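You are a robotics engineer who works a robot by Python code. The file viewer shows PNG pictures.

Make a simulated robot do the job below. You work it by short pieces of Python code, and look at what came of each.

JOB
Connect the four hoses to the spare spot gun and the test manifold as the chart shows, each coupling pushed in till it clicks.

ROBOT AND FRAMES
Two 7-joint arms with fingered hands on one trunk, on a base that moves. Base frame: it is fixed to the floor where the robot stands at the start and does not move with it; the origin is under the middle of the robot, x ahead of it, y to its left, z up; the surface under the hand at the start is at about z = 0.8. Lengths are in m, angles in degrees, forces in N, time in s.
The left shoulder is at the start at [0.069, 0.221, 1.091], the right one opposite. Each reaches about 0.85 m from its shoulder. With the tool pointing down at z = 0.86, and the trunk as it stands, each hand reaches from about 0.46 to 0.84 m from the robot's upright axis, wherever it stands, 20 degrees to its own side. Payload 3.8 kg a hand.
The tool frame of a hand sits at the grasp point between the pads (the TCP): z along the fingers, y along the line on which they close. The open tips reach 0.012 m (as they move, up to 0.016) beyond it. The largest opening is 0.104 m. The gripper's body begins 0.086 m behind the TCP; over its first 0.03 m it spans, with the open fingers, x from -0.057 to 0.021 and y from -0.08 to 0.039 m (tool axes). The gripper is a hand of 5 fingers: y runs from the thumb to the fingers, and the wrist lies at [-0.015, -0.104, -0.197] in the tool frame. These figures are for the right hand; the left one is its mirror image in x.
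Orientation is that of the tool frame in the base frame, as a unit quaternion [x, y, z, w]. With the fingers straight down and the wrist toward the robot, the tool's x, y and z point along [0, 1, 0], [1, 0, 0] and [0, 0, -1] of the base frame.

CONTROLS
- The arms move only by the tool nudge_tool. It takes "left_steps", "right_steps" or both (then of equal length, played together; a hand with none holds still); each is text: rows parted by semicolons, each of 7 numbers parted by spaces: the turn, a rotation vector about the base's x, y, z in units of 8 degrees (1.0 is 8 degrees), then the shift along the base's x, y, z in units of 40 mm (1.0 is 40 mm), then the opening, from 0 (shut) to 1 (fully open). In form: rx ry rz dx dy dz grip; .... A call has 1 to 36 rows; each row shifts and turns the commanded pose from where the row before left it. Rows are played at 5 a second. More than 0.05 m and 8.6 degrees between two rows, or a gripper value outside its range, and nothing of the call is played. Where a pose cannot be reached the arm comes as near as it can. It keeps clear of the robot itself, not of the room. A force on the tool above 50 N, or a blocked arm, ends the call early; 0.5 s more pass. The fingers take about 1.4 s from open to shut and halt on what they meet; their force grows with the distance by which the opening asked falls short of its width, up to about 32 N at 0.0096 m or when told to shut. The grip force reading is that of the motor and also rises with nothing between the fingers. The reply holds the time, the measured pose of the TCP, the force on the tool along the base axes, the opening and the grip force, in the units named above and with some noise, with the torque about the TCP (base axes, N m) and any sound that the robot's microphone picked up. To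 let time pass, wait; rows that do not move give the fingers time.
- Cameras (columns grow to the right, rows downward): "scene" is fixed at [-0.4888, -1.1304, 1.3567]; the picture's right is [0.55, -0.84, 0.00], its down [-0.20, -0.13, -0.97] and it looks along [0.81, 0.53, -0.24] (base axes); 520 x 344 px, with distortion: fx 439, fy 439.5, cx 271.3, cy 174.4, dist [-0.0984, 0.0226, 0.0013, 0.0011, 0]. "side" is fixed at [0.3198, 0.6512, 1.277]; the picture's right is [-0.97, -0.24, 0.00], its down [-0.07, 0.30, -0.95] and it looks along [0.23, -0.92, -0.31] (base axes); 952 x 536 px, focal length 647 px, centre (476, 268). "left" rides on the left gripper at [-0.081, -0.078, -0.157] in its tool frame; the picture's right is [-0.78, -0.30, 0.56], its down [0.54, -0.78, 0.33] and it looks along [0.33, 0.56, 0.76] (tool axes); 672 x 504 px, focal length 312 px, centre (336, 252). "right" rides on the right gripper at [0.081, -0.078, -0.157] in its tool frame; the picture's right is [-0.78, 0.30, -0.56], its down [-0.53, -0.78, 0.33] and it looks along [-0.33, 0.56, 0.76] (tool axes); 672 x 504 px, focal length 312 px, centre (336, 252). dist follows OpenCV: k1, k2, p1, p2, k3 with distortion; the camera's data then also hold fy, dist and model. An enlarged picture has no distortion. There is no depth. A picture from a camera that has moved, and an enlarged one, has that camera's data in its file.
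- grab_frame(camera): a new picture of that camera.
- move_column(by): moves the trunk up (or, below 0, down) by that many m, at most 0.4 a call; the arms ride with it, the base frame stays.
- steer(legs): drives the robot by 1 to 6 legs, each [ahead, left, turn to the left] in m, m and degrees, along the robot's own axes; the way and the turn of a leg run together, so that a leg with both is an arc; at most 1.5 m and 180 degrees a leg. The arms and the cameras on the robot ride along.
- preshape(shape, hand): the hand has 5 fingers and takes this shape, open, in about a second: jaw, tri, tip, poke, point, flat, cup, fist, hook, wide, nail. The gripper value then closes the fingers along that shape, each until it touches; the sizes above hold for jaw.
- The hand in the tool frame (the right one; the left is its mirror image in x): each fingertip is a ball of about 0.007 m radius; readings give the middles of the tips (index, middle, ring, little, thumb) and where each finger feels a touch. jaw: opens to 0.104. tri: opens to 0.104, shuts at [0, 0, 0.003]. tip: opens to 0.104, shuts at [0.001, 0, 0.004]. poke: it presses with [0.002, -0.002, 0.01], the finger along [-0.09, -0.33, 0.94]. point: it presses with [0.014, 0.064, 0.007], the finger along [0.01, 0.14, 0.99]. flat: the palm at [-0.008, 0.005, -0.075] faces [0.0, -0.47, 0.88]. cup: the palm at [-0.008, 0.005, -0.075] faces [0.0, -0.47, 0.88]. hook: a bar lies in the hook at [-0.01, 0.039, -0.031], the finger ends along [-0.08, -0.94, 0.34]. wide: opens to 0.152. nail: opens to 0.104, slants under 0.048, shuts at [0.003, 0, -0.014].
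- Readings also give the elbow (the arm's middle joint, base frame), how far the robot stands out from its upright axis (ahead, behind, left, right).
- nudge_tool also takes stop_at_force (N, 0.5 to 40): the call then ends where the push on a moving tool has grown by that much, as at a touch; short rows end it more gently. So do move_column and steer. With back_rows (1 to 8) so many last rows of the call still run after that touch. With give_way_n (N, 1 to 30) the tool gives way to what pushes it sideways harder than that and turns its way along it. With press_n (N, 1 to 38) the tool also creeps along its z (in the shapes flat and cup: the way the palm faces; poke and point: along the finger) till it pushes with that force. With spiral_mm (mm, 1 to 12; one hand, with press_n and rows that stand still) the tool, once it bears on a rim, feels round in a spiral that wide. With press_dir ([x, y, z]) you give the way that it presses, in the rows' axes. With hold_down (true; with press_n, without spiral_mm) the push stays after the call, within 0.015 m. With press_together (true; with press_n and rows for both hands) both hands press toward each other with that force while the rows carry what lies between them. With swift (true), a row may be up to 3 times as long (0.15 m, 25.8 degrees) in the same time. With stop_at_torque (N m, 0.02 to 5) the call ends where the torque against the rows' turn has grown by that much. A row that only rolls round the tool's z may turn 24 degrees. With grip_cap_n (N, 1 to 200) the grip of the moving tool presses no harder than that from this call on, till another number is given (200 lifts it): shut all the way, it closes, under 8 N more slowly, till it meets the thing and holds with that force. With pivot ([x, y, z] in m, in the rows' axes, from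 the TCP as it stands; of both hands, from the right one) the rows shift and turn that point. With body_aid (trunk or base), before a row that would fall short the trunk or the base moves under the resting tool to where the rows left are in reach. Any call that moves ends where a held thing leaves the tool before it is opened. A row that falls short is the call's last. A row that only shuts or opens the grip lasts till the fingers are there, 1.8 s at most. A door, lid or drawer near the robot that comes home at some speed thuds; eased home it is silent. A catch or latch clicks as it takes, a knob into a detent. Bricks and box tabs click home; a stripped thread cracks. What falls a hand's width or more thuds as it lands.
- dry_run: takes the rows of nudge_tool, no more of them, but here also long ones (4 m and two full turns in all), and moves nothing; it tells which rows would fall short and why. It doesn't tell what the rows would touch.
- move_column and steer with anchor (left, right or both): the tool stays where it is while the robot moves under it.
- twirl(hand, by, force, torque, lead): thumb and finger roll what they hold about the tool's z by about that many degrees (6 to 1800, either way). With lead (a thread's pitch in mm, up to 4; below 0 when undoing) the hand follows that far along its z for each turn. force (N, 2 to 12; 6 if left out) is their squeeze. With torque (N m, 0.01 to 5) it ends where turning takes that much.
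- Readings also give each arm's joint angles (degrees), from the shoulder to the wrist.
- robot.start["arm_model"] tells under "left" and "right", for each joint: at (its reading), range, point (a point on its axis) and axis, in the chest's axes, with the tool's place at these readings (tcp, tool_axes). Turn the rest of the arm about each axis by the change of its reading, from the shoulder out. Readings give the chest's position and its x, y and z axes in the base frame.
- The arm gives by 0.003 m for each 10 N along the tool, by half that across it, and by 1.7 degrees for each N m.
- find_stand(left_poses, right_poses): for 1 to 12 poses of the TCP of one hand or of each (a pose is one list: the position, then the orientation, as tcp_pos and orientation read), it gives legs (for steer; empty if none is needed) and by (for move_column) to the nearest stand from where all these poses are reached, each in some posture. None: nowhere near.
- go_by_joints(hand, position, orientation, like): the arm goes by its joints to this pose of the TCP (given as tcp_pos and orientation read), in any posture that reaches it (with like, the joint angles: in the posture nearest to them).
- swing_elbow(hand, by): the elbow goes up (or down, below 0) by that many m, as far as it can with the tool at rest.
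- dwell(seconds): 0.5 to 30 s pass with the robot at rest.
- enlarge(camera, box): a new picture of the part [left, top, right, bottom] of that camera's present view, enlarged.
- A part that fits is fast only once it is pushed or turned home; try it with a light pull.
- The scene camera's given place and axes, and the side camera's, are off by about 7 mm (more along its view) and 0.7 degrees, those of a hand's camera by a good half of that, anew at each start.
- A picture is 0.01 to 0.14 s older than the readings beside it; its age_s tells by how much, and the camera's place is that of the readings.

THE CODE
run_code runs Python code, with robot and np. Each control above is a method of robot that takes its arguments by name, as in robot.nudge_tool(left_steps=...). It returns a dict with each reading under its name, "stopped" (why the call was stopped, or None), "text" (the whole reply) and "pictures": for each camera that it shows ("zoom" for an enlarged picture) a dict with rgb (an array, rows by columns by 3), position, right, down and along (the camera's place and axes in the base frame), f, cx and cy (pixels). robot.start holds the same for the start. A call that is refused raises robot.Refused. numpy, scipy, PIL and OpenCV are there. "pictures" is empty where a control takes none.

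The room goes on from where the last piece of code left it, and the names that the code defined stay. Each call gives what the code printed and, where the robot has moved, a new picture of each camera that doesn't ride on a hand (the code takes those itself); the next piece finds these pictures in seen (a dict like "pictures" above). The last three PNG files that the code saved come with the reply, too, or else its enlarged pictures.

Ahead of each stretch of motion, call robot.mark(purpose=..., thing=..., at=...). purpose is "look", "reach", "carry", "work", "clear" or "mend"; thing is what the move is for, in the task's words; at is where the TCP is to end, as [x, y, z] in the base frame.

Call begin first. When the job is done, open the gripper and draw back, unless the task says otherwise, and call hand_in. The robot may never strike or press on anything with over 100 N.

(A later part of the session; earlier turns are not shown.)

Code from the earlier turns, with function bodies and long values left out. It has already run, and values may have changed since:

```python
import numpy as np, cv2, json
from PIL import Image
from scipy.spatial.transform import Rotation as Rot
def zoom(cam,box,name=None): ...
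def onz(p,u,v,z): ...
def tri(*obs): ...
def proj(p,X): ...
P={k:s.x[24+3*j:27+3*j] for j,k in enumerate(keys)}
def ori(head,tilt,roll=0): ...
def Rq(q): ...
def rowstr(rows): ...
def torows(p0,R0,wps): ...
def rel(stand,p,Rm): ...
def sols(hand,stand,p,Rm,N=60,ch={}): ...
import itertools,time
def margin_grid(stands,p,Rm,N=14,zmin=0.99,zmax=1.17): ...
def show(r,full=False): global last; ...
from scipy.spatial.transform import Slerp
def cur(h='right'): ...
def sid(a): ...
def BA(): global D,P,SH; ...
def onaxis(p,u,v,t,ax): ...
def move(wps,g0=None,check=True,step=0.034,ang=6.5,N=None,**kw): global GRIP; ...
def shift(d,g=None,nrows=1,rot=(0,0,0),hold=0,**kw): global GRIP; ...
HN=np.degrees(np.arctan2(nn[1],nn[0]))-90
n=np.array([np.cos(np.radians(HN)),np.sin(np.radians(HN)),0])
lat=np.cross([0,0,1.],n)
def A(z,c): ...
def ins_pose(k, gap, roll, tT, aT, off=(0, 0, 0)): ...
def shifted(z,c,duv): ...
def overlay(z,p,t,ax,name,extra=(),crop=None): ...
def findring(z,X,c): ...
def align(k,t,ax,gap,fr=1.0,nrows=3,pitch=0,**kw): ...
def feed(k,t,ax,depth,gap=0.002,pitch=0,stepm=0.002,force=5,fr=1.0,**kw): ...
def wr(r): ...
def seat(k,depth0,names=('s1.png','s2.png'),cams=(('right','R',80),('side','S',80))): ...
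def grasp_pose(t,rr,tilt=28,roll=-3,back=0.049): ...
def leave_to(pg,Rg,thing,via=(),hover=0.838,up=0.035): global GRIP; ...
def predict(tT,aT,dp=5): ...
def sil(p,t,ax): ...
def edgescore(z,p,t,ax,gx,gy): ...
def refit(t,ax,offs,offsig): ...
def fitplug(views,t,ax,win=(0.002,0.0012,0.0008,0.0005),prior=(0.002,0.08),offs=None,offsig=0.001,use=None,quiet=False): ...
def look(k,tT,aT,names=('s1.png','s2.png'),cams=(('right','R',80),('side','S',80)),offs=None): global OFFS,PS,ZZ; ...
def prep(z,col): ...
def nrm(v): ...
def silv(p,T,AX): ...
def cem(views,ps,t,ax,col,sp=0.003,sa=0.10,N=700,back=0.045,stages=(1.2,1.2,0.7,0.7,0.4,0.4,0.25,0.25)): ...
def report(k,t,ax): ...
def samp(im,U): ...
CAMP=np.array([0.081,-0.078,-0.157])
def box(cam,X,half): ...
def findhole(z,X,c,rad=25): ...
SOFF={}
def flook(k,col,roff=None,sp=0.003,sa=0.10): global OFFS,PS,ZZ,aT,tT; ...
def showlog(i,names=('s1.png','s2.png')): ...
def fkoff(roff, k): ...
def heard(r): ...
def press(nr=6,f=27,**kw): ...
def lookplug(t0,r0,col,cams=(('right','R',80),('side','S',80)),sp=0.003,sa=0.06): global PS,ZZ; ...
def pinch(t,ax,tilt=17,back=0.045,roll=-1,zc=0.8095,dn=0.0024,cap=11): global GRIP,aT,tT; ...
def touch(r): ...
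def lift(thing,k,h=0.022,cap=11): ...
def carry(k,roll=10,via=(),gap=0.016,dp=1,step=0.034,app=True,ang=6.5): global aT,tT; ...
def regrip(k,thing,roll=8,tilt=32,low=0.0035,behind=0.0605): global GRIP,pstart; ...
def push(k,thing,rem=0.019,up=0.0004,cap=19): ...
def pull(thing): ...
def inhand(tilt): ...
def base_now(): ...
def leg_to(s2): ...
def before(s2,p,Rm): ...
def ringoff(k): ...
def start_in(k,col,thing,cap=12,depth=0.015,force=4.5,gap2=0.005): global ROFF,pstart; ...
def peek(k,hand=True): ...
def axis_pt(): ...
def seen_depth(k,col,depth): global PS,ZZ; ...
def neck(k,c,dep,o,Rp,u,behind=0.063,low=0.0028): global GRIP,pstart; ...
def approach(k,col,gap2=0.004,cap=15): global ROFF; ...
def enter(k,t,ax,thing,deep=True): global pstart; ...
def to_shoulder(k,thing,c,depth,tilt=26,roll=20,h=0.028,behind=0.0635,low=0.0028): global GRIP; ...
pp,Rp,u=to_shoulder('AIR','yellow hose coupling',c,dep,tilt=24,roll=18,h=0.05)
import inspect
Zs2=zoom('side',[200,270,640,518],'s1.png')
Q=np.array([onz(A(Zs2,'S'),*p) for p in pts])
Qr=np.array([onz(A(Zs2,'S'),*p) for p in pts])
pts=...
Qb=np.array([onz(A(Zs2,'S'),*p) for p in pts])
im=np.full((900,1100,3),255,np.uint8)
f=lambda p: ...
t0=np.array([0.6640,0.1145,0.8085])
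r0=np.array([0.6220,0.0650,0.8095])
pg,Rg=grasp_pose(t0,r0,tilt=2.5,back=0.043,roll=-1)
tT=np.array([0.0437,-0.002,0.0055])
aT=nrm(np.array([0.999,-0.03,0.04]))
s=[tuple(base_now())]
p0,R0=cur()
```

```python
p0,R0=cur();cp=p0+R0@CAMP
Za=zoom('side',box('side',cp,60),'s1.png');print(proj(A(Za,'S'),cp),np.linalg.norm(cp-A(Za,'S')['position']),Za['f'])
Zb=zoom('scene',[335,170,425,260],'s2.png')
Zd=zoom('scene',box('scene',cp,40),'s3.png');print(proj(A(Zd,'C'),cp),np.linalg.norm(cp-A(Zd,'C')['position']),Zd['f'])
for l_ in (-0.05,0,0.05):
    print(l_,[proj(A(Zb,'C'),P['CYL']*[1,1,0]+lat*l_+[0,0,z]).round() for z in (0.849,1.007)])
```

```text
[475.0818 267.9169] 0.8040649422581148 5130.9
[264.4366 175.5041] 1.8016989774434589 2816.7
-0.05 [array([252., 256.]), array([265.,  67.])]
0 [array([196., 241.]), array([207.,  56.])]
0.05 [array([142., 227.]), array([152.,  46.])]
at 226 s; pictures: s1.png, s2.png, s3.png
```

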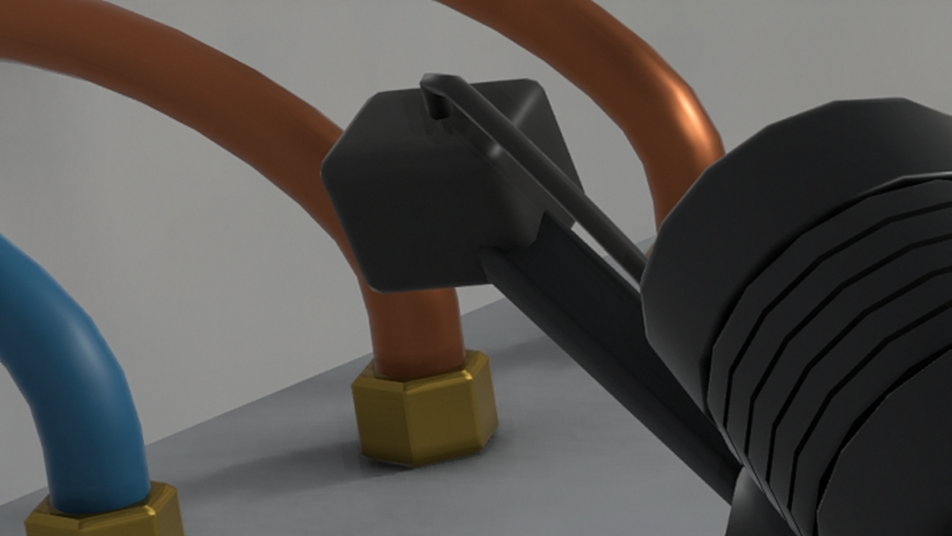

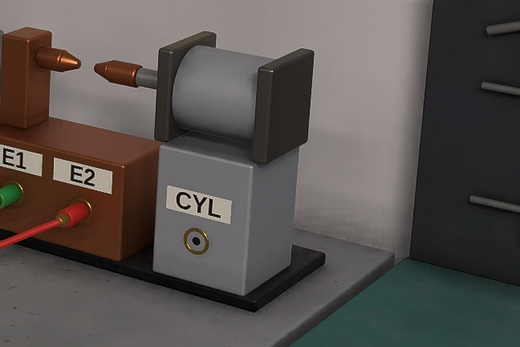

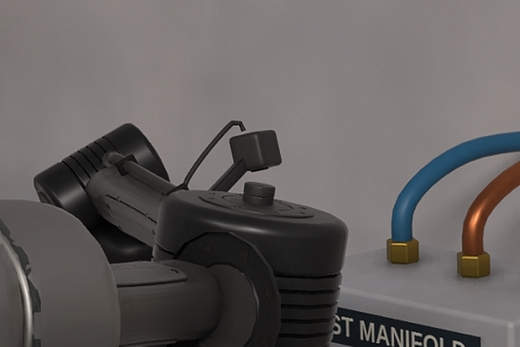

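```python
stands=[(x,y,h) for x in (0.08,0.10,0.12) for y in (-0.05,-0.08,-0.11) for h in (8,12,16,20)]
pi_,Ri=ins_pose('CYL',-0.02,23,tT,aT)
m1=margin_grid(stands,pg,Rg,zmin=0.95,zmax=1.25);m2=margin_grid(stands,pi_,Ri,zmin=0.95,zmax=1.25);m2b=margin_grid(stands,pi_+n*0.015-lat*0.01,Ri,zmin=0.95,zmax=1.25)
m3=margin_grid(stands,np.array([0.68,-0.25,0.96]),ori(18,2.5,10),zmin=0.95,zmax=1.3)
for s_,a_,b_,b2,c_ in zip(stands,m1,m2,m2b,m3): print(s_,round(a_),round(b_),round(b2),round(c_))
r=robot.dry_run(right_steps=rowstr([[0]*7]));print(r['text'])
print(robot.start['text'][:1500])
```

```text
(0.08, -0.05, 8) 20 -1 -1 22
(0.08, -0.05, 12) 24 -1 -1 20
(0.08, -0.05, 16) 27 -1 -1 17
(0.08, -0.05, 20) 25 -1 -1 14
(0.08, -0.08, 8) 15 -1 -1 21
(0.08, -0.08, 12) 19 -1 -1 20
(0.08, -0.08, 16) 24 -1 -1 18
(0.08, -0.08, 20) 27 -1 -1 15
(0.08, -0.11, 8) 7 -1 -1 21
(0.08, -0.11, 12) 14 -1 -1 19
(0.08, -0.11, 16) 19 9 -1 17
(0.08, -0.11, 20) 23 23 -1 15
(0.1, -0.05, 8) 20 -1 -1 21
(0.1, -0.05, 12) 24 -1 -1 18
(0.1, -0.05, 16) 26 -1 -1 16
(0.1, -0.05, 20) 26 -1 -1 12
(0.1, -0.08, 8) 15 -1 -1 20
(0.1, -0.08, 12) 20 -1 -1 18
(0.1, -0.08, 16) 23 -1 -1 16
(0.1, -0.08, 20) 25 19 -1 13
(0.1, -0.11, 8) 9 15 -1 21
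(0.1, -0.11, 12) 15 28 -1 18
(0.1, -0.11, 16) 19 34 -1 16
(0.1, -0.11, 20) 23 34 20 14
(0.12, -0.05, 8) 20 -1 -1 19
(0.12, -0.05, 12) 23 -1 -1 17
(0.12, -0.05, 16) 25 -1 -1 14
(0.12, -0.05, 20) 25 -1 -1 10
(0.12, -0.08, 8) 15 14 -1 19
(0.12, -0.08, 12) 19 27 -1 17
(0.12, -0.08, 16) 23 33 -1 15
(0.12, -0.08, 20) 24 34 11 11
(0.12, -0.11, 8) 10 34 10 21
(0.12, -0.11, 12) 15 33 27 18
(0.12, -0.11, 16) 19 33 33 16
(0.12, -0.11, 20) 23 32 34 13
every row is in reach
right fingertips at the last pose, as now bent (base frame): [[0.811, 0.043, 0.843], [0.774, 0.039, 0.896], [0.757, 0.043, 0.897], [0.744, 0.046, 0.897], [0.807, 0.058, 0.847]]
time_s: 0.0
left_tcp_pos: [0.4929, -0.056, 1.2038]
left_orientation: [0.707, 0.707, 0.001, 0.0]
left_contact_force: [0.7, -0.5, 0.1]
left_moment: [-0.01, -0.01, 0.0]
left_opening: 0.1037
left_grasp_force: 0.0
left_shape: jaw
left_fingertips: [[-0.0068, 0.0579, 0.0042], [0.0109, 0.0588, 0.0042], [0.0288, 0.0603, -0.0005], [0.0428, 0.0572, -0.0201], [0.0004, -0.0592, 0.0013]]
left_joint angles: [121.4, 4.2, -57.6, 78.7, 64.5, -115.2, 63.6]
left_elbow: [0.3398, 0.2181, 1.2041]
right_tcp_pos: [0.373, -0.3354, 1.1808]
right_orientation: [0.706, 0.708, -0.001, -0.001]
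right_contact_force: [0.3, -0.7, -0.6]
right_moment: [0.01, 0.01, 0.0]
right_opening: 0.1034
right_grasp_force: 0.0
right_shape: jaw
right_fingertips: [[0.0057, 0.0579, 0.0023], [-0.011, 0.0587, 0.0043], [-0.0282, 0.0586, 0.0006], [-0.043, 0.0572, -0.0195], [-0.0001, -0.0585, 0.0023]]
right_joint angles: [48.2, 116.2, 7.4, 117.7, 116.2, -83.5, 28.1]
right_elbow: [0.0147, -0.4827, 1.215]
trunk travel left (down, up): [-0.175, 0.281]
robot x, y, heading: [-0.0014, 0.0016, -0.0]
stands out: [0.57, 0.316, 0.3, 0.559]
chest position: [0.0297, -0.0005, 1.0991]
chest axes: [[0.9785, 0.0, -0.2061], [0.0, 1.0, 0.0001], [0.2061, -0.0001, 0.9785]]
at 226 s; pictures: scene, side
```

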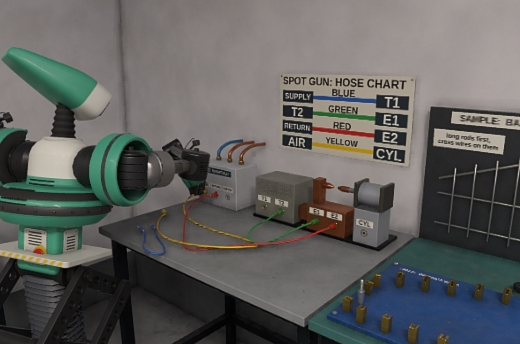

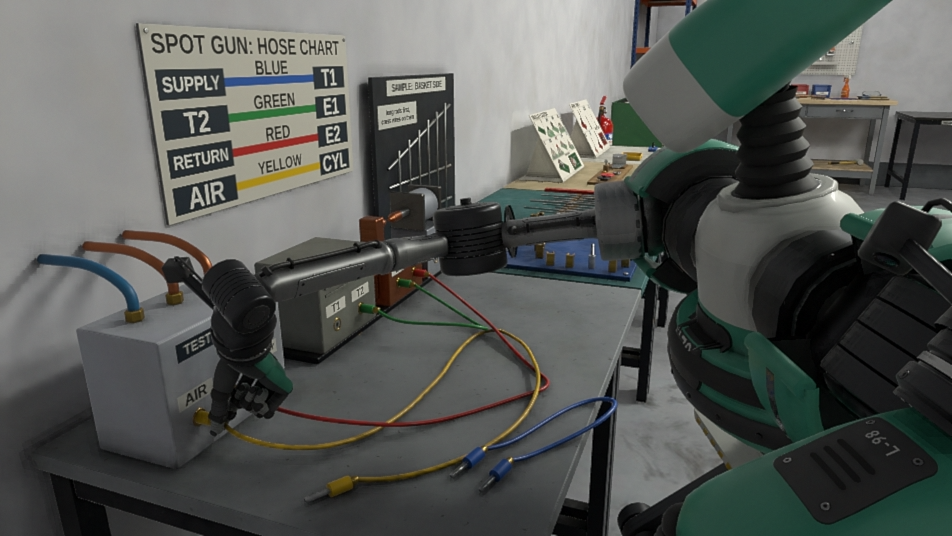

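```python
Za=zoom('side',[600,330,952,528],'s1.png')
Zb=zoom('scene',[0,195,180,314],'s2.png')
print(proj(A(Zb,'C'),np.array([0.1255,-0.0145,0.8])),proj(A(Za,'S'),np.array([0.1255,-0.0145,0.8])))
def ring(z,c,cen,rad,zz,name):
    im=np.ascontiguousarray(z['rgb'].copy())
    for r_,cl in zip(rad,((255,0,0),(0,255,0),(0,0,255))):
        pts=np.array([proj(A(z,c),np.array([cen[0]+r_*np.cos(a),cen[1]+r_*np.sin(a),zz])) for a in np.linspace(0,2*np.pi,60)]).astype(np.int32)
        cv2.polylines(im,[pts],False,cl,1)
    Image.fromarray(im).save(name)
ring(Za,'S',(0.1255,-0.0145),(0.12,0.16,0.2),0.8,'s1.png');ring(Zb,'C',(0.1255,-0.0145),(0.12,0.16,0.2),0.8,'s2.png')
```

```text
[173.6029 209.3241] [554.51  487.358]
at 226 s; pictures: s1.png, s2.png
```

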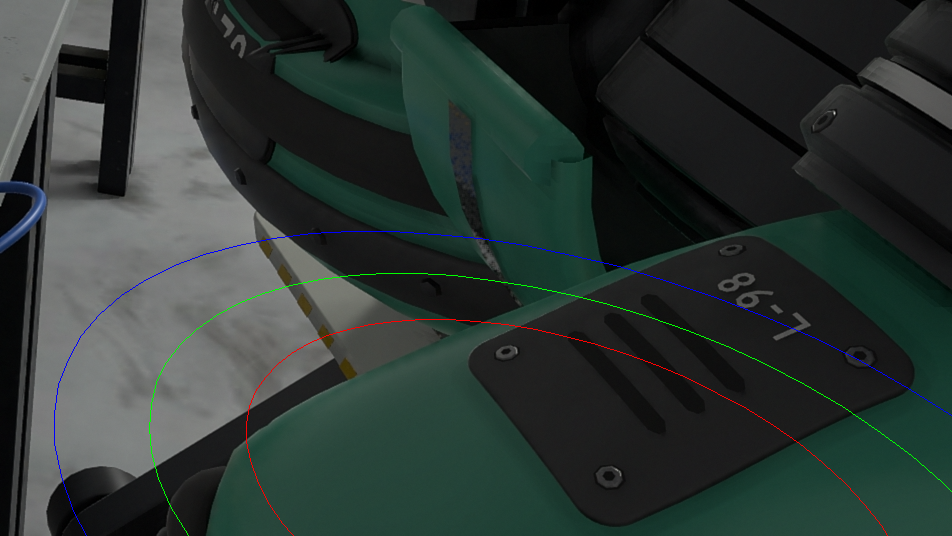

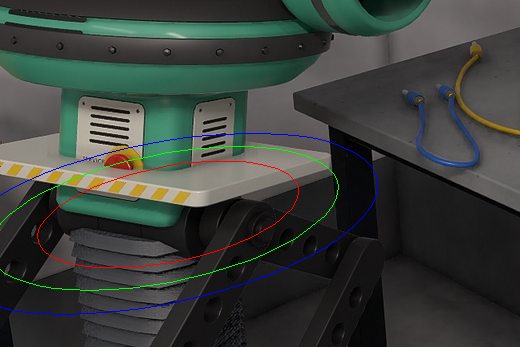

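```python
X,e=tri((A(Za,'S'),255,214),(A(Zb,'C'),335,155));print(X,e)
for zz in (0.80,0.82,0.84,0.86):
    print(zz,[np.round(rel(tuple(base_now()),onz(A(Zb,'C'),u_,v_,zz),np.eye(3))[0],3) for u_,v_ in ((205,194),(333,154))],[np.round(rel(tuple(base_now()),onz(A(Za,'S'),u_,v_,zz),np.eye(3))[0],3) for u_,v_ in ((255,214),(350,370))])
for st in ((0.1255,-0.0145,15.9),(0.115,-0.12,16),(0.10,-0.13,18)):
    print(st,np.round([rel(st,q,np.eye(3))[0][:2] for q in Qb[3:8]],3).tolist())
```

```text
[ 0.2397 -0.1281  0.8462] [0.0, 0.0]
0.8 [array([ 0.039, -0.005,  0.8  ]), array([ 0.169, -0.068,  0.8  ])] [array([ 0.047, -0.219,  0.8  ]), array([ 0.052, -0.082,  0.8  ])]
0.82 [array([ 0.006, -0.037,  0.82 ]), array([ 0.131, -0.098,  0.82 ])] [array([ 0.061, -0.185,  0.82 ]), array([ 0.066, -0.054,  0.82 ])]
0.84 [array([-0.028, -0.069,  0.84 ]), array([ 0.092, -0.128,  0.84 ])] [array([ 0.075, -0.151,  0.84 ]), array([ 0.079, -0.025,  0.84 ])]
0.86 [array([-0.061, -0.102,  0.86 ]), array([ 0.054, -0.158,  0.86 ])] [array([ 0.089, -0.117,  0.86 ]), array([0.093, 0.003, 0.86 ])]
(0.1255, -0.0145, 15.9) [[0.209, -0.231], [0.173, -0.246], [0.16, -0.23], [0.185, -0.19], [0.237, -0.146]]
(0.115, -0.12, 16) [[0.248, -0.133], [0.211, -0.148], [0.198, -0.131], [0.223, -0.092], [0.276, -0.048]]
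(0.1, -0.13, 18) [[0.261, -0.137], [0.224, -0.15], [0.211, -0.133], [0.238, -0.095], [0.291, -0.053]]
at 226 s; pictures: none, as the robot has not moved
```

```python
robot.mark(purpose='clear',thing='yellow hose coupling in AIR',at=[0.775,0.056,0.895])
r=robot.nudge_tool(right_steps=rowstr([[0]*6+[0.2]]));GRIP=0.2;show(r)
p0,R0=cur();sl=Slerp([0,1],Rot.from_matrix([R0,Rg]))
r=move([(p0-n*0.010-u*0.018,R0,0.22),(np.array([0.76,0.06,0.895]),sl(0.2).as_matrix(),0.3)],step=0.02)
r=robot.preshape(shape='tri',hand='right');GRIP=1;show(r)
robot.mark(purpose='reach',thing='second yellow hose coupling',at=list(map(float,pg)))
r=move([(np.array([0.68,0.075,0.88]),sl(0.7).as_matrix(),0.55),(np.array([pg[0],pg[1],0.842]),Rg,0.24)])
r=robot.steer(legs=[leg_to((0.113,-0.12,16))],anchor='right');show(r);print(base_now())
t,ax=lookplug(t0,r0,'Y');print(t,ax,np.degrees(np.arctan2(ax[1],ax[0])))
```

```text
t 228.1 stop None | pos [0.8113, 0.0482, 0.8466] F [0.7, -0.7, 0.0] M [-0.01, 0.0, -0.01] open 0.0214 gf 0.1
   q [92.9, 14.2, -81.7, 61.4, 52.9, -102.7, 166.9] elbow [0.5394, -0.1747, 1.0432]
   > right_mean force: [0.59, 0.9, -0.76]
   > right joints allow a turn about the tool's z of: [40.0, -360.0]
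5 rows: every row is in reach
t 229.5 stop None | pos [0.7552, 0.0611, 0.8971] F [-0.4, 0.3, 0.6] M [-0.01, 0.0, -0.02] open 0.0298 gf 0.1
   q [96.2, 17.5, -80.3, 76.5, 55.5, -112.9, 162.0] elbow [0.5448, -0.1866, 1.0613]
   > right joints allow a turn about the tool's z of: [10.0, -160.0]
t 230.4 stop None | pos [0.7555, 0.0609, 0.8969] F [-0.6, 0.0, -0.8] M [0.01, 0.0, -0.02] open 0.0946 gf 0.1
   q [96.2, 17.5, -80.3, 76.4, 55.5, -112.9, 162.0] elbow [0.5448, -0.1866, 1.0613]
10 rows: every row is in reach
t 233.1 stop None | pos [0.6375, 0.0794, 0.8421] F [-0.6, 0.2, -0.7] M [0.0, 0.01, 0.01] open 0.0241 gf 0.0
   q [106.9, 18.0, -102.8, 99.3, 65.2, -104.4, 136.8] elbow [0.5469, -0.1921, 1.1048]
   > right joints allow a turn about the tool's z of: [50.0, -280.0]
t 235.6 stop None | pos [0.6368, 0.0812, 0.8426] F [0.2, -0.2, 0.1] M [0.0, 0.01, 0.04] open 0.0238 gf 0.1
   q [104.3, -3.0, -101.3, 71.5, 65.4, -102.9, 130.0] elbow [0.5099, -0.1906, 1.0935]
[ 0.114  -0.1191 16.1   ]
fit: n 92 inl 86 tip [0.6657 0.1134 0.8055] head 51.0 pitch 0.6 off mm [-0.2977 -1.1543]
[0.6657 0.1134 0.8055] [0.629  0.7773 0.0103] 51.02221811499186
at 236 s; pictures: scene, side, s1.png, s2.png
```

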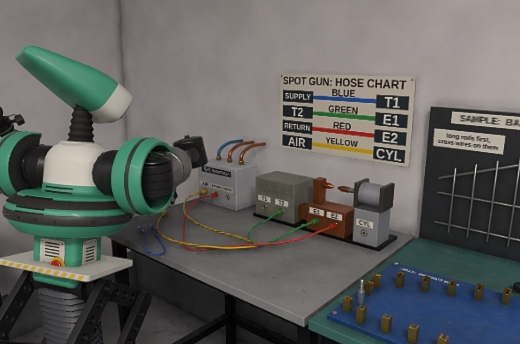

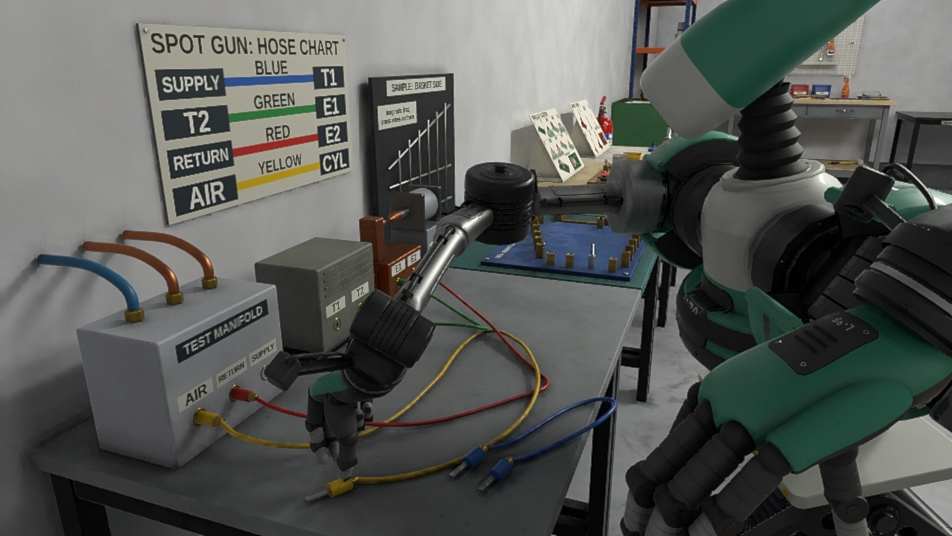

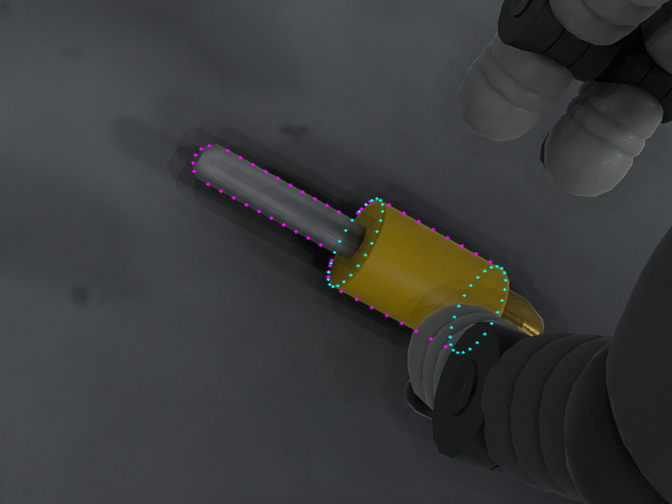

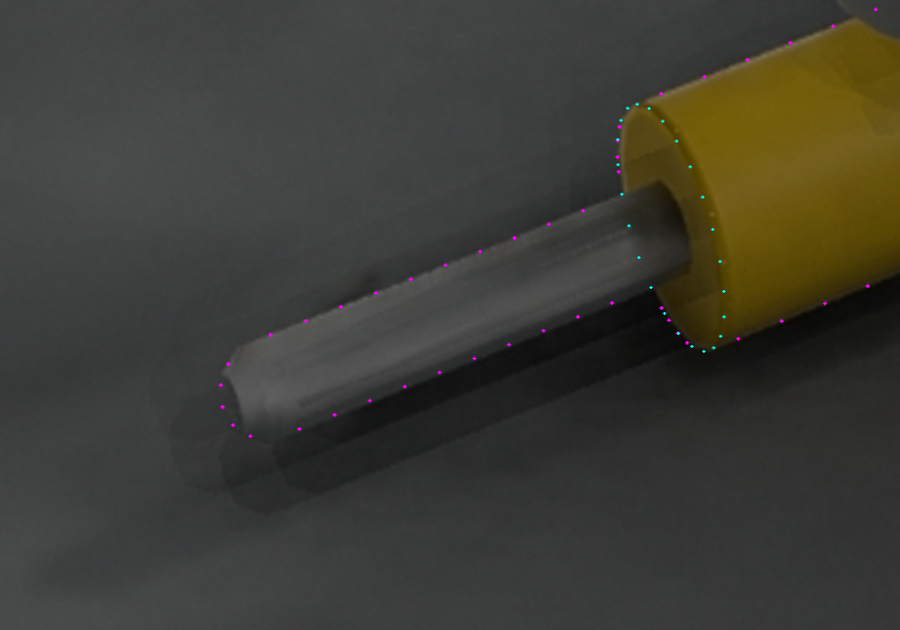

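```python
print(SOFF)
X=P['CYL']-n*0.012
Za=zoom('side',box('side',X,80));Zb=zoom('scene',box('scene',X,43))
tt=P['CYL']-n*0.01
overlay(Za,A(Za,'S'),tt,n,'s1.png',crop=150);overlay(Zb,A(Zb,'C'),tt,n,'s2.png',crop=150)
```

```text
{'AIR': array([0.3304, 0.1383]), 'RETURN': array([ 0.0146, -0.2951]), 'SUPPLY': array([-0.3143, -0.3395]), 'T1': array([-0.158 , -0.3253]), 'T2': array([-0.15,  1.1 ]), 'E1': array([-0.1463,  0.2324]), 'E2': array([-0.1943,  0.2326]), 'CYL': array([ 0.3087, -0.0143])}
at 236 s; pictures: s1.png, s2.png
```

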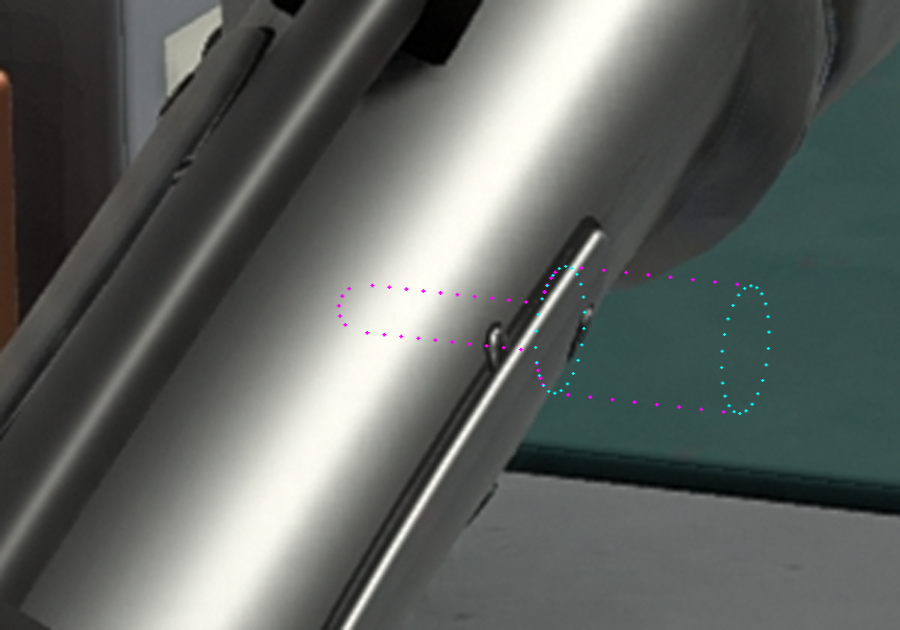

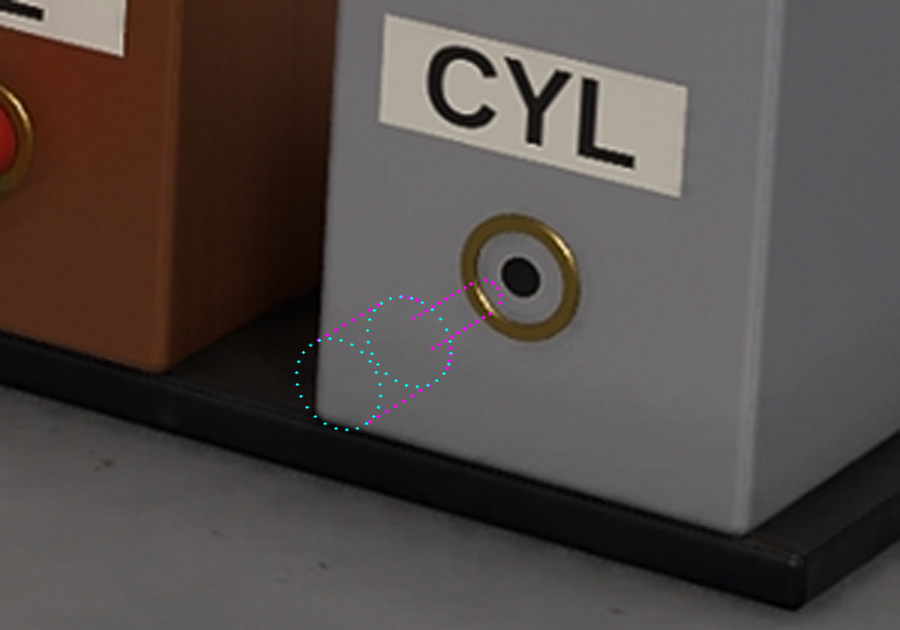

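```python
thing='second yellow hose coupling'
robot.mark(purpose='reach',thing=thing,at=list(map(float,pg)))
r=pinch(t,ax,tilt=2.5,back=0.043,cap=12,dn=0.0022,roll=-1)
res=None
if r is not None:
    print(tT,aT,touch(r))
    tT=np.array([0.0437,-0.002,0.0055]);aT=nrm(np.array([0.999,-0.03,0.04]))
    ok=lift(thing,'CYL',cap=14,h=0.024);print('lift ok',ok)
    if ok:
        r=carry('CYL',roll=22,dp=0,gap=0.043,app=False,via=[(0.665,0.035,0.905,0.12),(0.685,-0.11,0.96,0.35),(0.685,-0.33,0.97,0.68),(0.665,-0.56,0.925,0.95)],ang=6,step=0.036)
        print(touch(r))
        Za=zoom('right',box('right',P['CYL']-n*0.03,160),'s1.png')
```

```text
grasp [0.6389 0.0818 0.8133]
t 238.2 stop stopped in row 9 (right hand): the force on the tool changed by as much as was asked; the commanded pose now lies on the row's line, as far along as the tool got | pos [0.6407, 0.0825, 0.8129] F [0.3, 0.5, 1.7] M [0.01, 0.02, 0.04] open 0.0238 gf 0.0
   q [97.1, -3.0, -97.4, 70.1, 56.3, -104.0, 127.9] elbow [0.5109, -0.1899, 1.0573]
   > right_touch: [-, -, -, -, [0.0039, -0.0246, 0.0115]]
   > right joints allow a turn about the tool's z of: [40.0, -200.0]
   > stopped in row 9 (right hand): the force on the tool changed by as much as was asked; the commanded pose now lies on the row's line, as far along as the tool got
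t 240.1 stop None | pos [0.6405, 0.0822, 0.8124] F [-1.6, 2.0, 4.6] M [0.09, 0.03, -0.01] open 0.009 gf 11.8
   q [97.0, -2.6, -97.3, 70.5, 56.2, -103.8, 128.1] elbow [0.5096, -0.1925, 1.056]
   > right_mean force: [-1.37, 0.96, 4.01]
   > right_touch: [[0.0087, 0.0074, 0.0039], [-0.0094, 0.007, 0.0043], -, -, [0.0013, -0.0107, 0.0052]]
   > right joints allow a turn about the tool's z of: [40.0, -200.0]
[0.0084, 0.0105, 0.0037] [-0.0007, -0.0144, 0.0034]
tip heights [np.float64(0.8092618309006996), np.float64(0.8087264629554626)]
[ 0.0417 -0.0019  0.0043] [0.9994 0.0008 0.0348] [[0.0087, 0.0074, 0.0039], [-0.0094, 0.007, 0.0043], None, None, [0.0013, -0.0107, 0.0052]]
t 241.1 stop None | pos [0.6406, 0.0823, 0.8367] F [0.0, 0.2, 0.0] M [0.0, 0.04, -0.02] open 0.0081 gf 14.1
   q [98.8, -2.0, -95.4, 71.7, 56.9, -106.0, 127.0] elbow [0.5113, -0.1936, 1.0658]
   > right_touch: [[0.0087, 0.0075, 0.0039], [-0.0082, 0.007, 0.0034], -, -, [0.0, -0.0082, 0.0026]]
   > right joints allow a turn about the tool's z of: [40.0, -200.0]
[0.0075, 0.0114, 0.0043] [-0.0007, -0.0144, 0.0034]
contact below tip centres by -0.6 mm
lift ok True
26 rows: every row is in reach
t 246.8 stop None | pos [0.6775, -0.6733, 0.8481] F [0.4, 0.1, 0.8] M [-0.01, -0.02, -0.04] open 0.0081 gf 13.9
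   q [118.7, 94.1, -107.0, 73.1, 74.2, -88.8, 94.6] elbow [0.3321, -0.5926, 1.0793]
   > right_touch: [[0.0082, 0.0076, 0.0042], [-0.0082, 0.0063, 0.0032], -, -, [0.0003, -0.0093, 0.0035]]
   > right joints allow a turn about the tool's z of: [50.0, -120.0]
[0.0075, 0.0114, 0.0043] [-0.0007, -0.0144, 0.0034]
[[0.0082, 0.0076, 0.0042], [-0.0082, 0.0063, 0.0032], None, None, [0.0003, -0.0093, 0.0035]]
at 247 s; pictures: scene, side, s1.png
```

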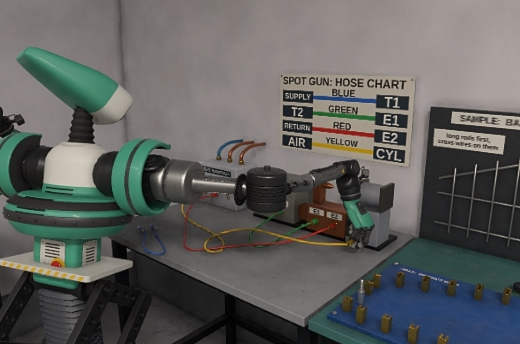

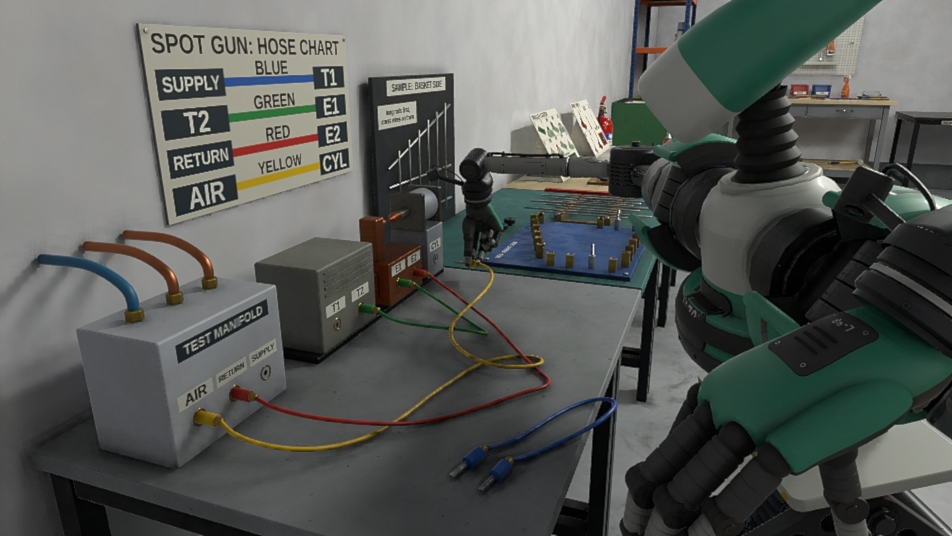

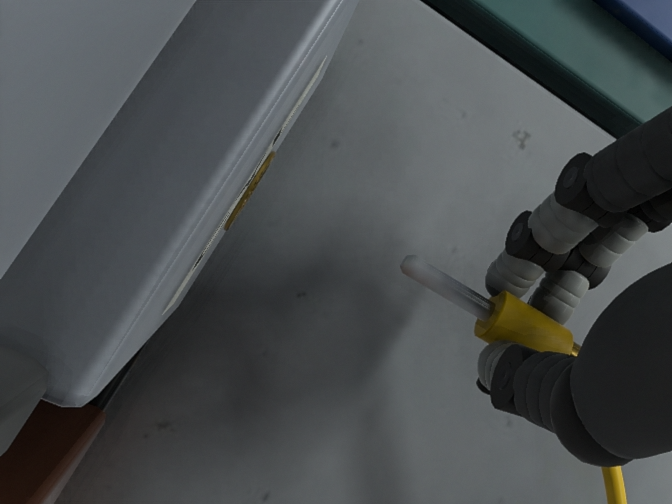

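```python
res=approach('CYL','Y')
showlog(-1);showlog(-2,names=('s1.png','x.png'))
p0,R0=cur();cp=p0+R0@CAMP;print('camera',cp,(cp-P['CYL'])@n,(cp-P['CYL'])@lat)
Za=zoom('side',box('side',cp-[0,0,0.03],80),'s3.png')
Image.open('s1.png').save('s1.png');Image.open('s2.png').save('s2.png');Image.open('s3.png').save('s3.png')
```

```text
ring len px 177.5 (model 182.2) wid 12.7 (7.1)
  roff [18.9571 -6.6077] score 31.3 CYL: gap 43.7 left -3.1 up -5.3 mm; yaw -2.5 pitch -1.6
shift [39.7085 -3.0253  4.0431] rot [-0.1778 -1.6398  2.5069]
t 248.4 stop None | pos [0.7173, -0.6753, 0.8536] F [-0.2, 0.3, -0.8] M [0.0, 0.02, -0.04] open 0.0081 gf 15.6
   q [115.6, 86.1, -108.3, 63.0, 77.5, -83.1, 90.7] elbow [0.3718, -0.5822, 1.0935]
   > right_mean force: [0.37, -0.11, -0.26]
   > right_touch: [[0.0083, 0.0071, 0.0046], [-0.0084, 0.0058, 0.0038], -, -, [-0.0001, -0.0089, 0.0034]]
   > right joints allow a turn about the tool's z of: [30.0, -110.0]
  roff [18.9571 -6.6077] score 24.9 CYL: gap 5.1 left -0.1 up 5.4 mm; yaw -2.8 pitch 7.7
camera [ 0.7893 -0.6688  1.0327] 0.024132755817484444 0.010605596053255456
at 251 s; pictures: scene, side, s1.png, s2.png, s3.png
```

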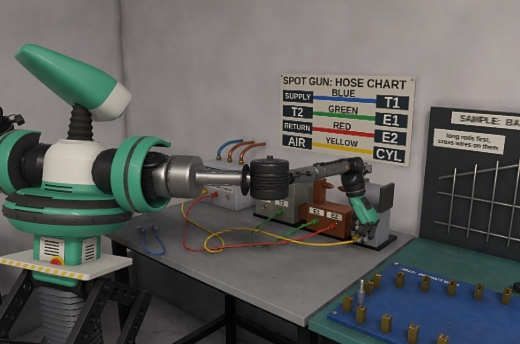

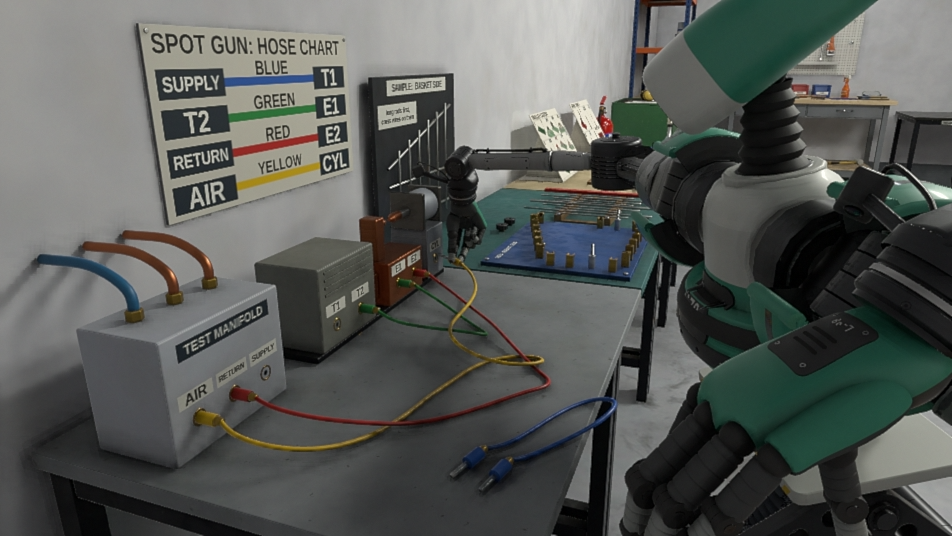

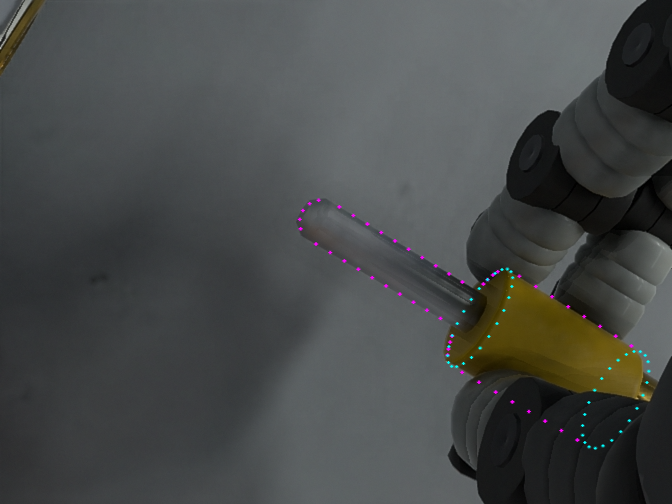

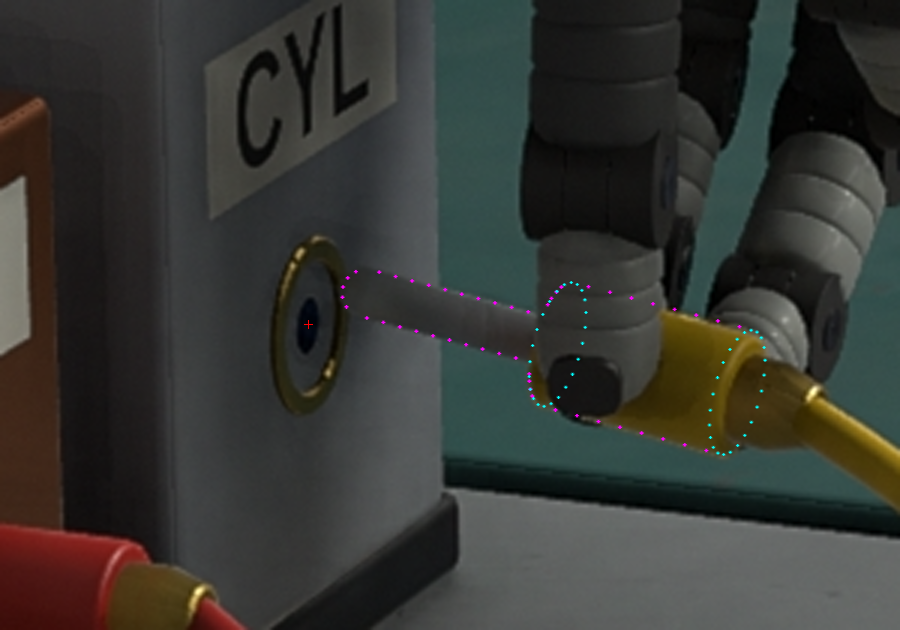

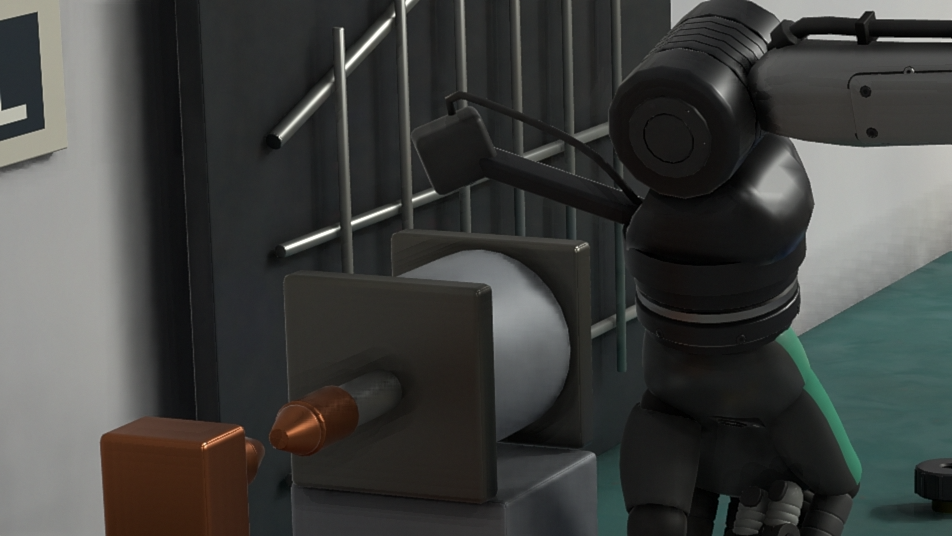

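```python
showlog(-2,names=('x.png','s1.png'))
t,ax,sc=flook('CYL','Y',sp=0.0015,sa=0.05,roff=ROFF)
showlog(-1,names=('s2.png','s3.png'));print(tT,aT)
Image.open('s1.png').save('s1.png')
```

```text
roff [18.9571 -6.6077] score 15.7 CYL: gap 6.7 left -6.1 up 10.2 mm; yaw -13.3 pitch 17.2
[ 0.0387  0.0028 -0.0052] [ 0.9423  0.1246 -0.3108]
at 253 s; pictures: s2.png, s3.png, s1.png
```

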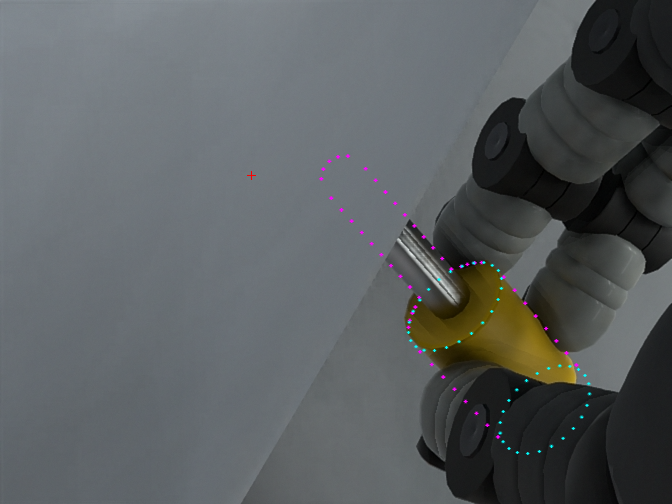

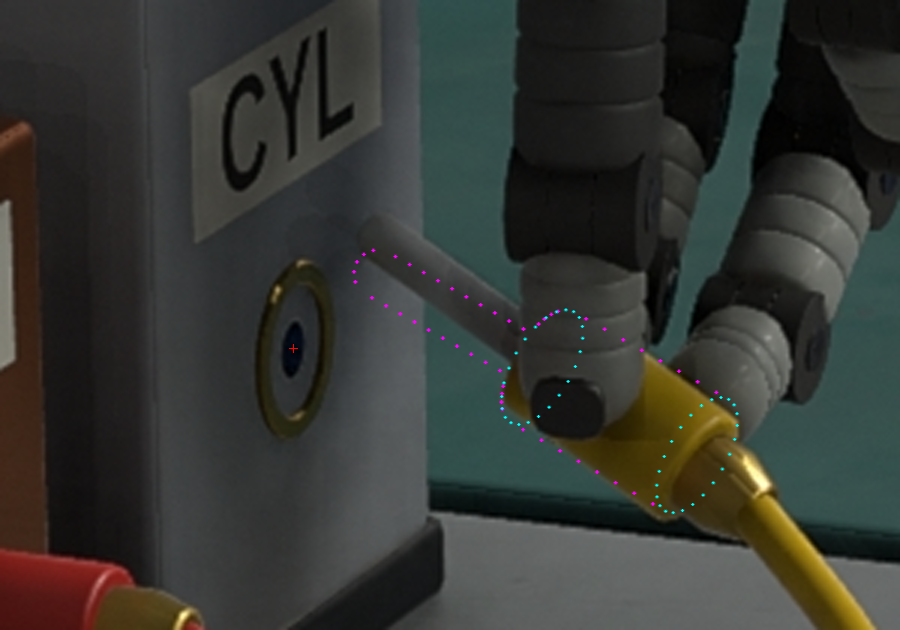

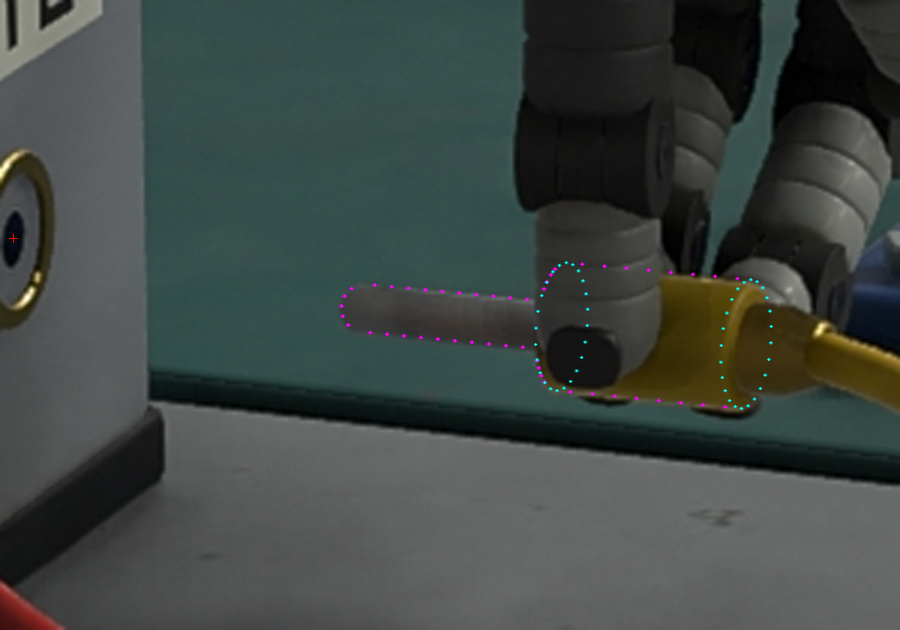

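```python
robot.mark(purpose='mend',thing='set down second yellow hose coupling, which turned in the fingers',at=[0.635,-0.663,0.815])
p0,R0=cur();Rd=ori(HN,2.5,2);sl=Slerp([0,1],Rot.from_matrix([R0,Rd]))
b=P['CYL']*[1,1,0]
rows=torows(p0,R0,[(b-n*d_+[0,0,z_],sl(f_).as_matrix(),0) for d_,z_,f_ in ((0.066,0.853,0.05),(0.095,0.849,0.3),(0.118,0.838,0.6),(0.128,0.827,0.85),(0.13,0.821,1))])
r=robot.nudge_tool(right_steps=rowstr(rows));show(r)
Za=zoom('right',box('right',cur()[0]+n*0.01,110),'s1.png');Zb=zoom('side',box('side',cur()[0],80),'s2.png')
```

```text
t 254.6 stop None | pos [0.6341, -0.6608, 0.8212] F [0.9, -0.7, 0.7] M [0.0, 0.05, 0.0] open 0.0086 gf 15.0
   q [110.0, 100.9, -108.1, 96.4, 54.1, -90.2, 112.0] elbow [0.2994, -0.5994, 1.0784]
   > right_touch: [[0.0086, 0.0077, 0.0036], [-0.0078, 0.0058, 0.0054], -, -, [0.0013, -0.0091, 0.0041]]
   > right joints allow a turn about the tool's z of: [110.0, -200.0]
at 255 s; pictures: scene, side, s1.png, s2.png
```

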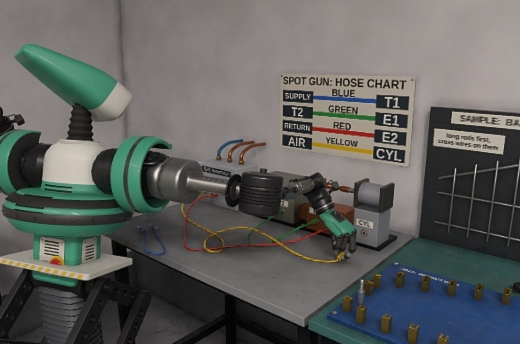

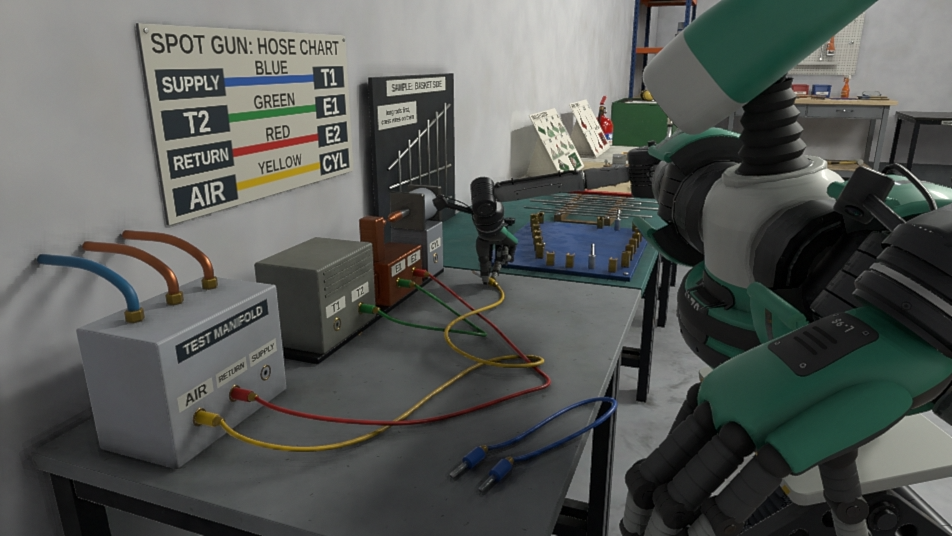

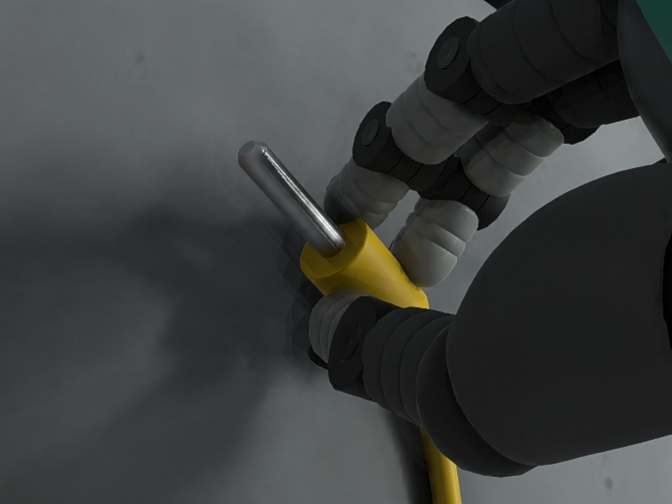

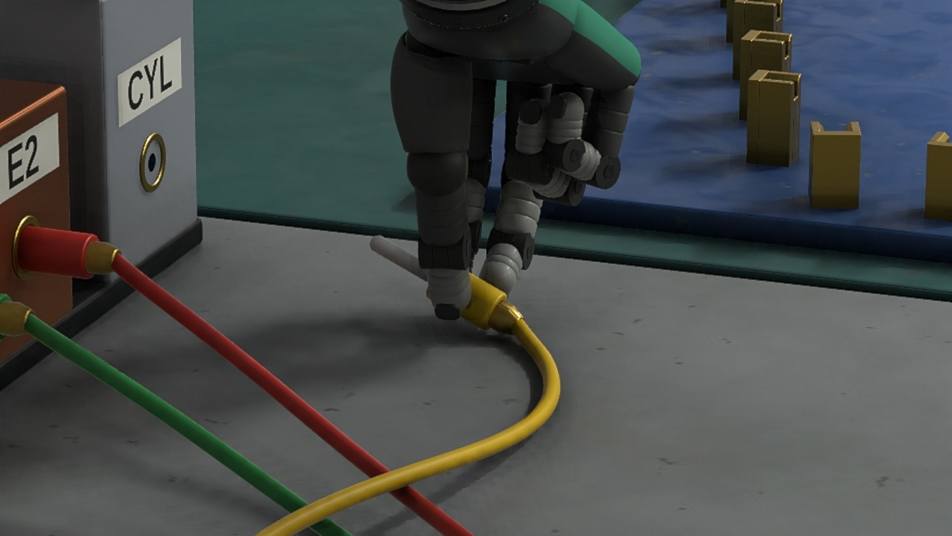

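```python
r=robot.nudge_tool(right_steps=rowstr([[0,0,0,0,0,-0.003/0.04,0],[0,0,0,0,0,-0.002/0.04,0]]),stop_at_force=5);show(r)
r=robot.nudge_tool(right_steps=rowstr([[0]*6+[0.2]]));GRIP=0.2;show(r)
time.sleep(0.3)
Za=zoom('right',box('right',cur()[0]+n*0.01,110),'s1.png');Zb=zoom('side',box('side',cur()[0],80),'s2.png')
```

```text
t 255.9 stop stopped in row 2 (right hand): the force on the tool changed by as much as was asked; the commanded pose now lies on the row's line, as far along as the tool got | pos [0.6345, -0.6596, 0.8186] F [0.9, 0.0, 3.2] M [-0.02, 0.05, -0.06] open 0.0084 gf 15.0
   q [109.7, 100.7, -108.2, 96.2, 54.1, -89.9, 112.2] elbow [0.2994, -0.5994, 1.0784]
   > right_touch: [[0.0098, 0.007, 0.004], [-0.0093, 0.0059, 0.0051], -, -, [-0.0001, -0.0093, 0.0037]]
   > right joints allow a turn about the tool's z of: [110.0, -200.0]
   > stopped in row 2 (right hand): the force on the tool changed by as much as was asked; the commanded pose now lies on the row's line, as far along as the tool got
t 257.5 stop None | pos [0.6345, -0.6608, 0.8181] F [0.7, 0.2, 1.5] M [0.0, 0.0, -0.01] open 0.0222 gf 4.7
   q [109.6, 100.8, -108.2, 96.3, 54.0, -89.7, 112.4] elbow [0.2994, -0.5994, 1.0784]
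   > right_mean force: [0.29, -0.05, 0.94]
   > right_touch: [[0.0106, 0.0131, 0.0071], -, -, -, [-0.0029, -0.011, 0.0058]]
   > right joints allow a turn about the tool's z of: [110.0, -200.0]
at 258 s; pictures: scene, side, s1.png, s2.png
```

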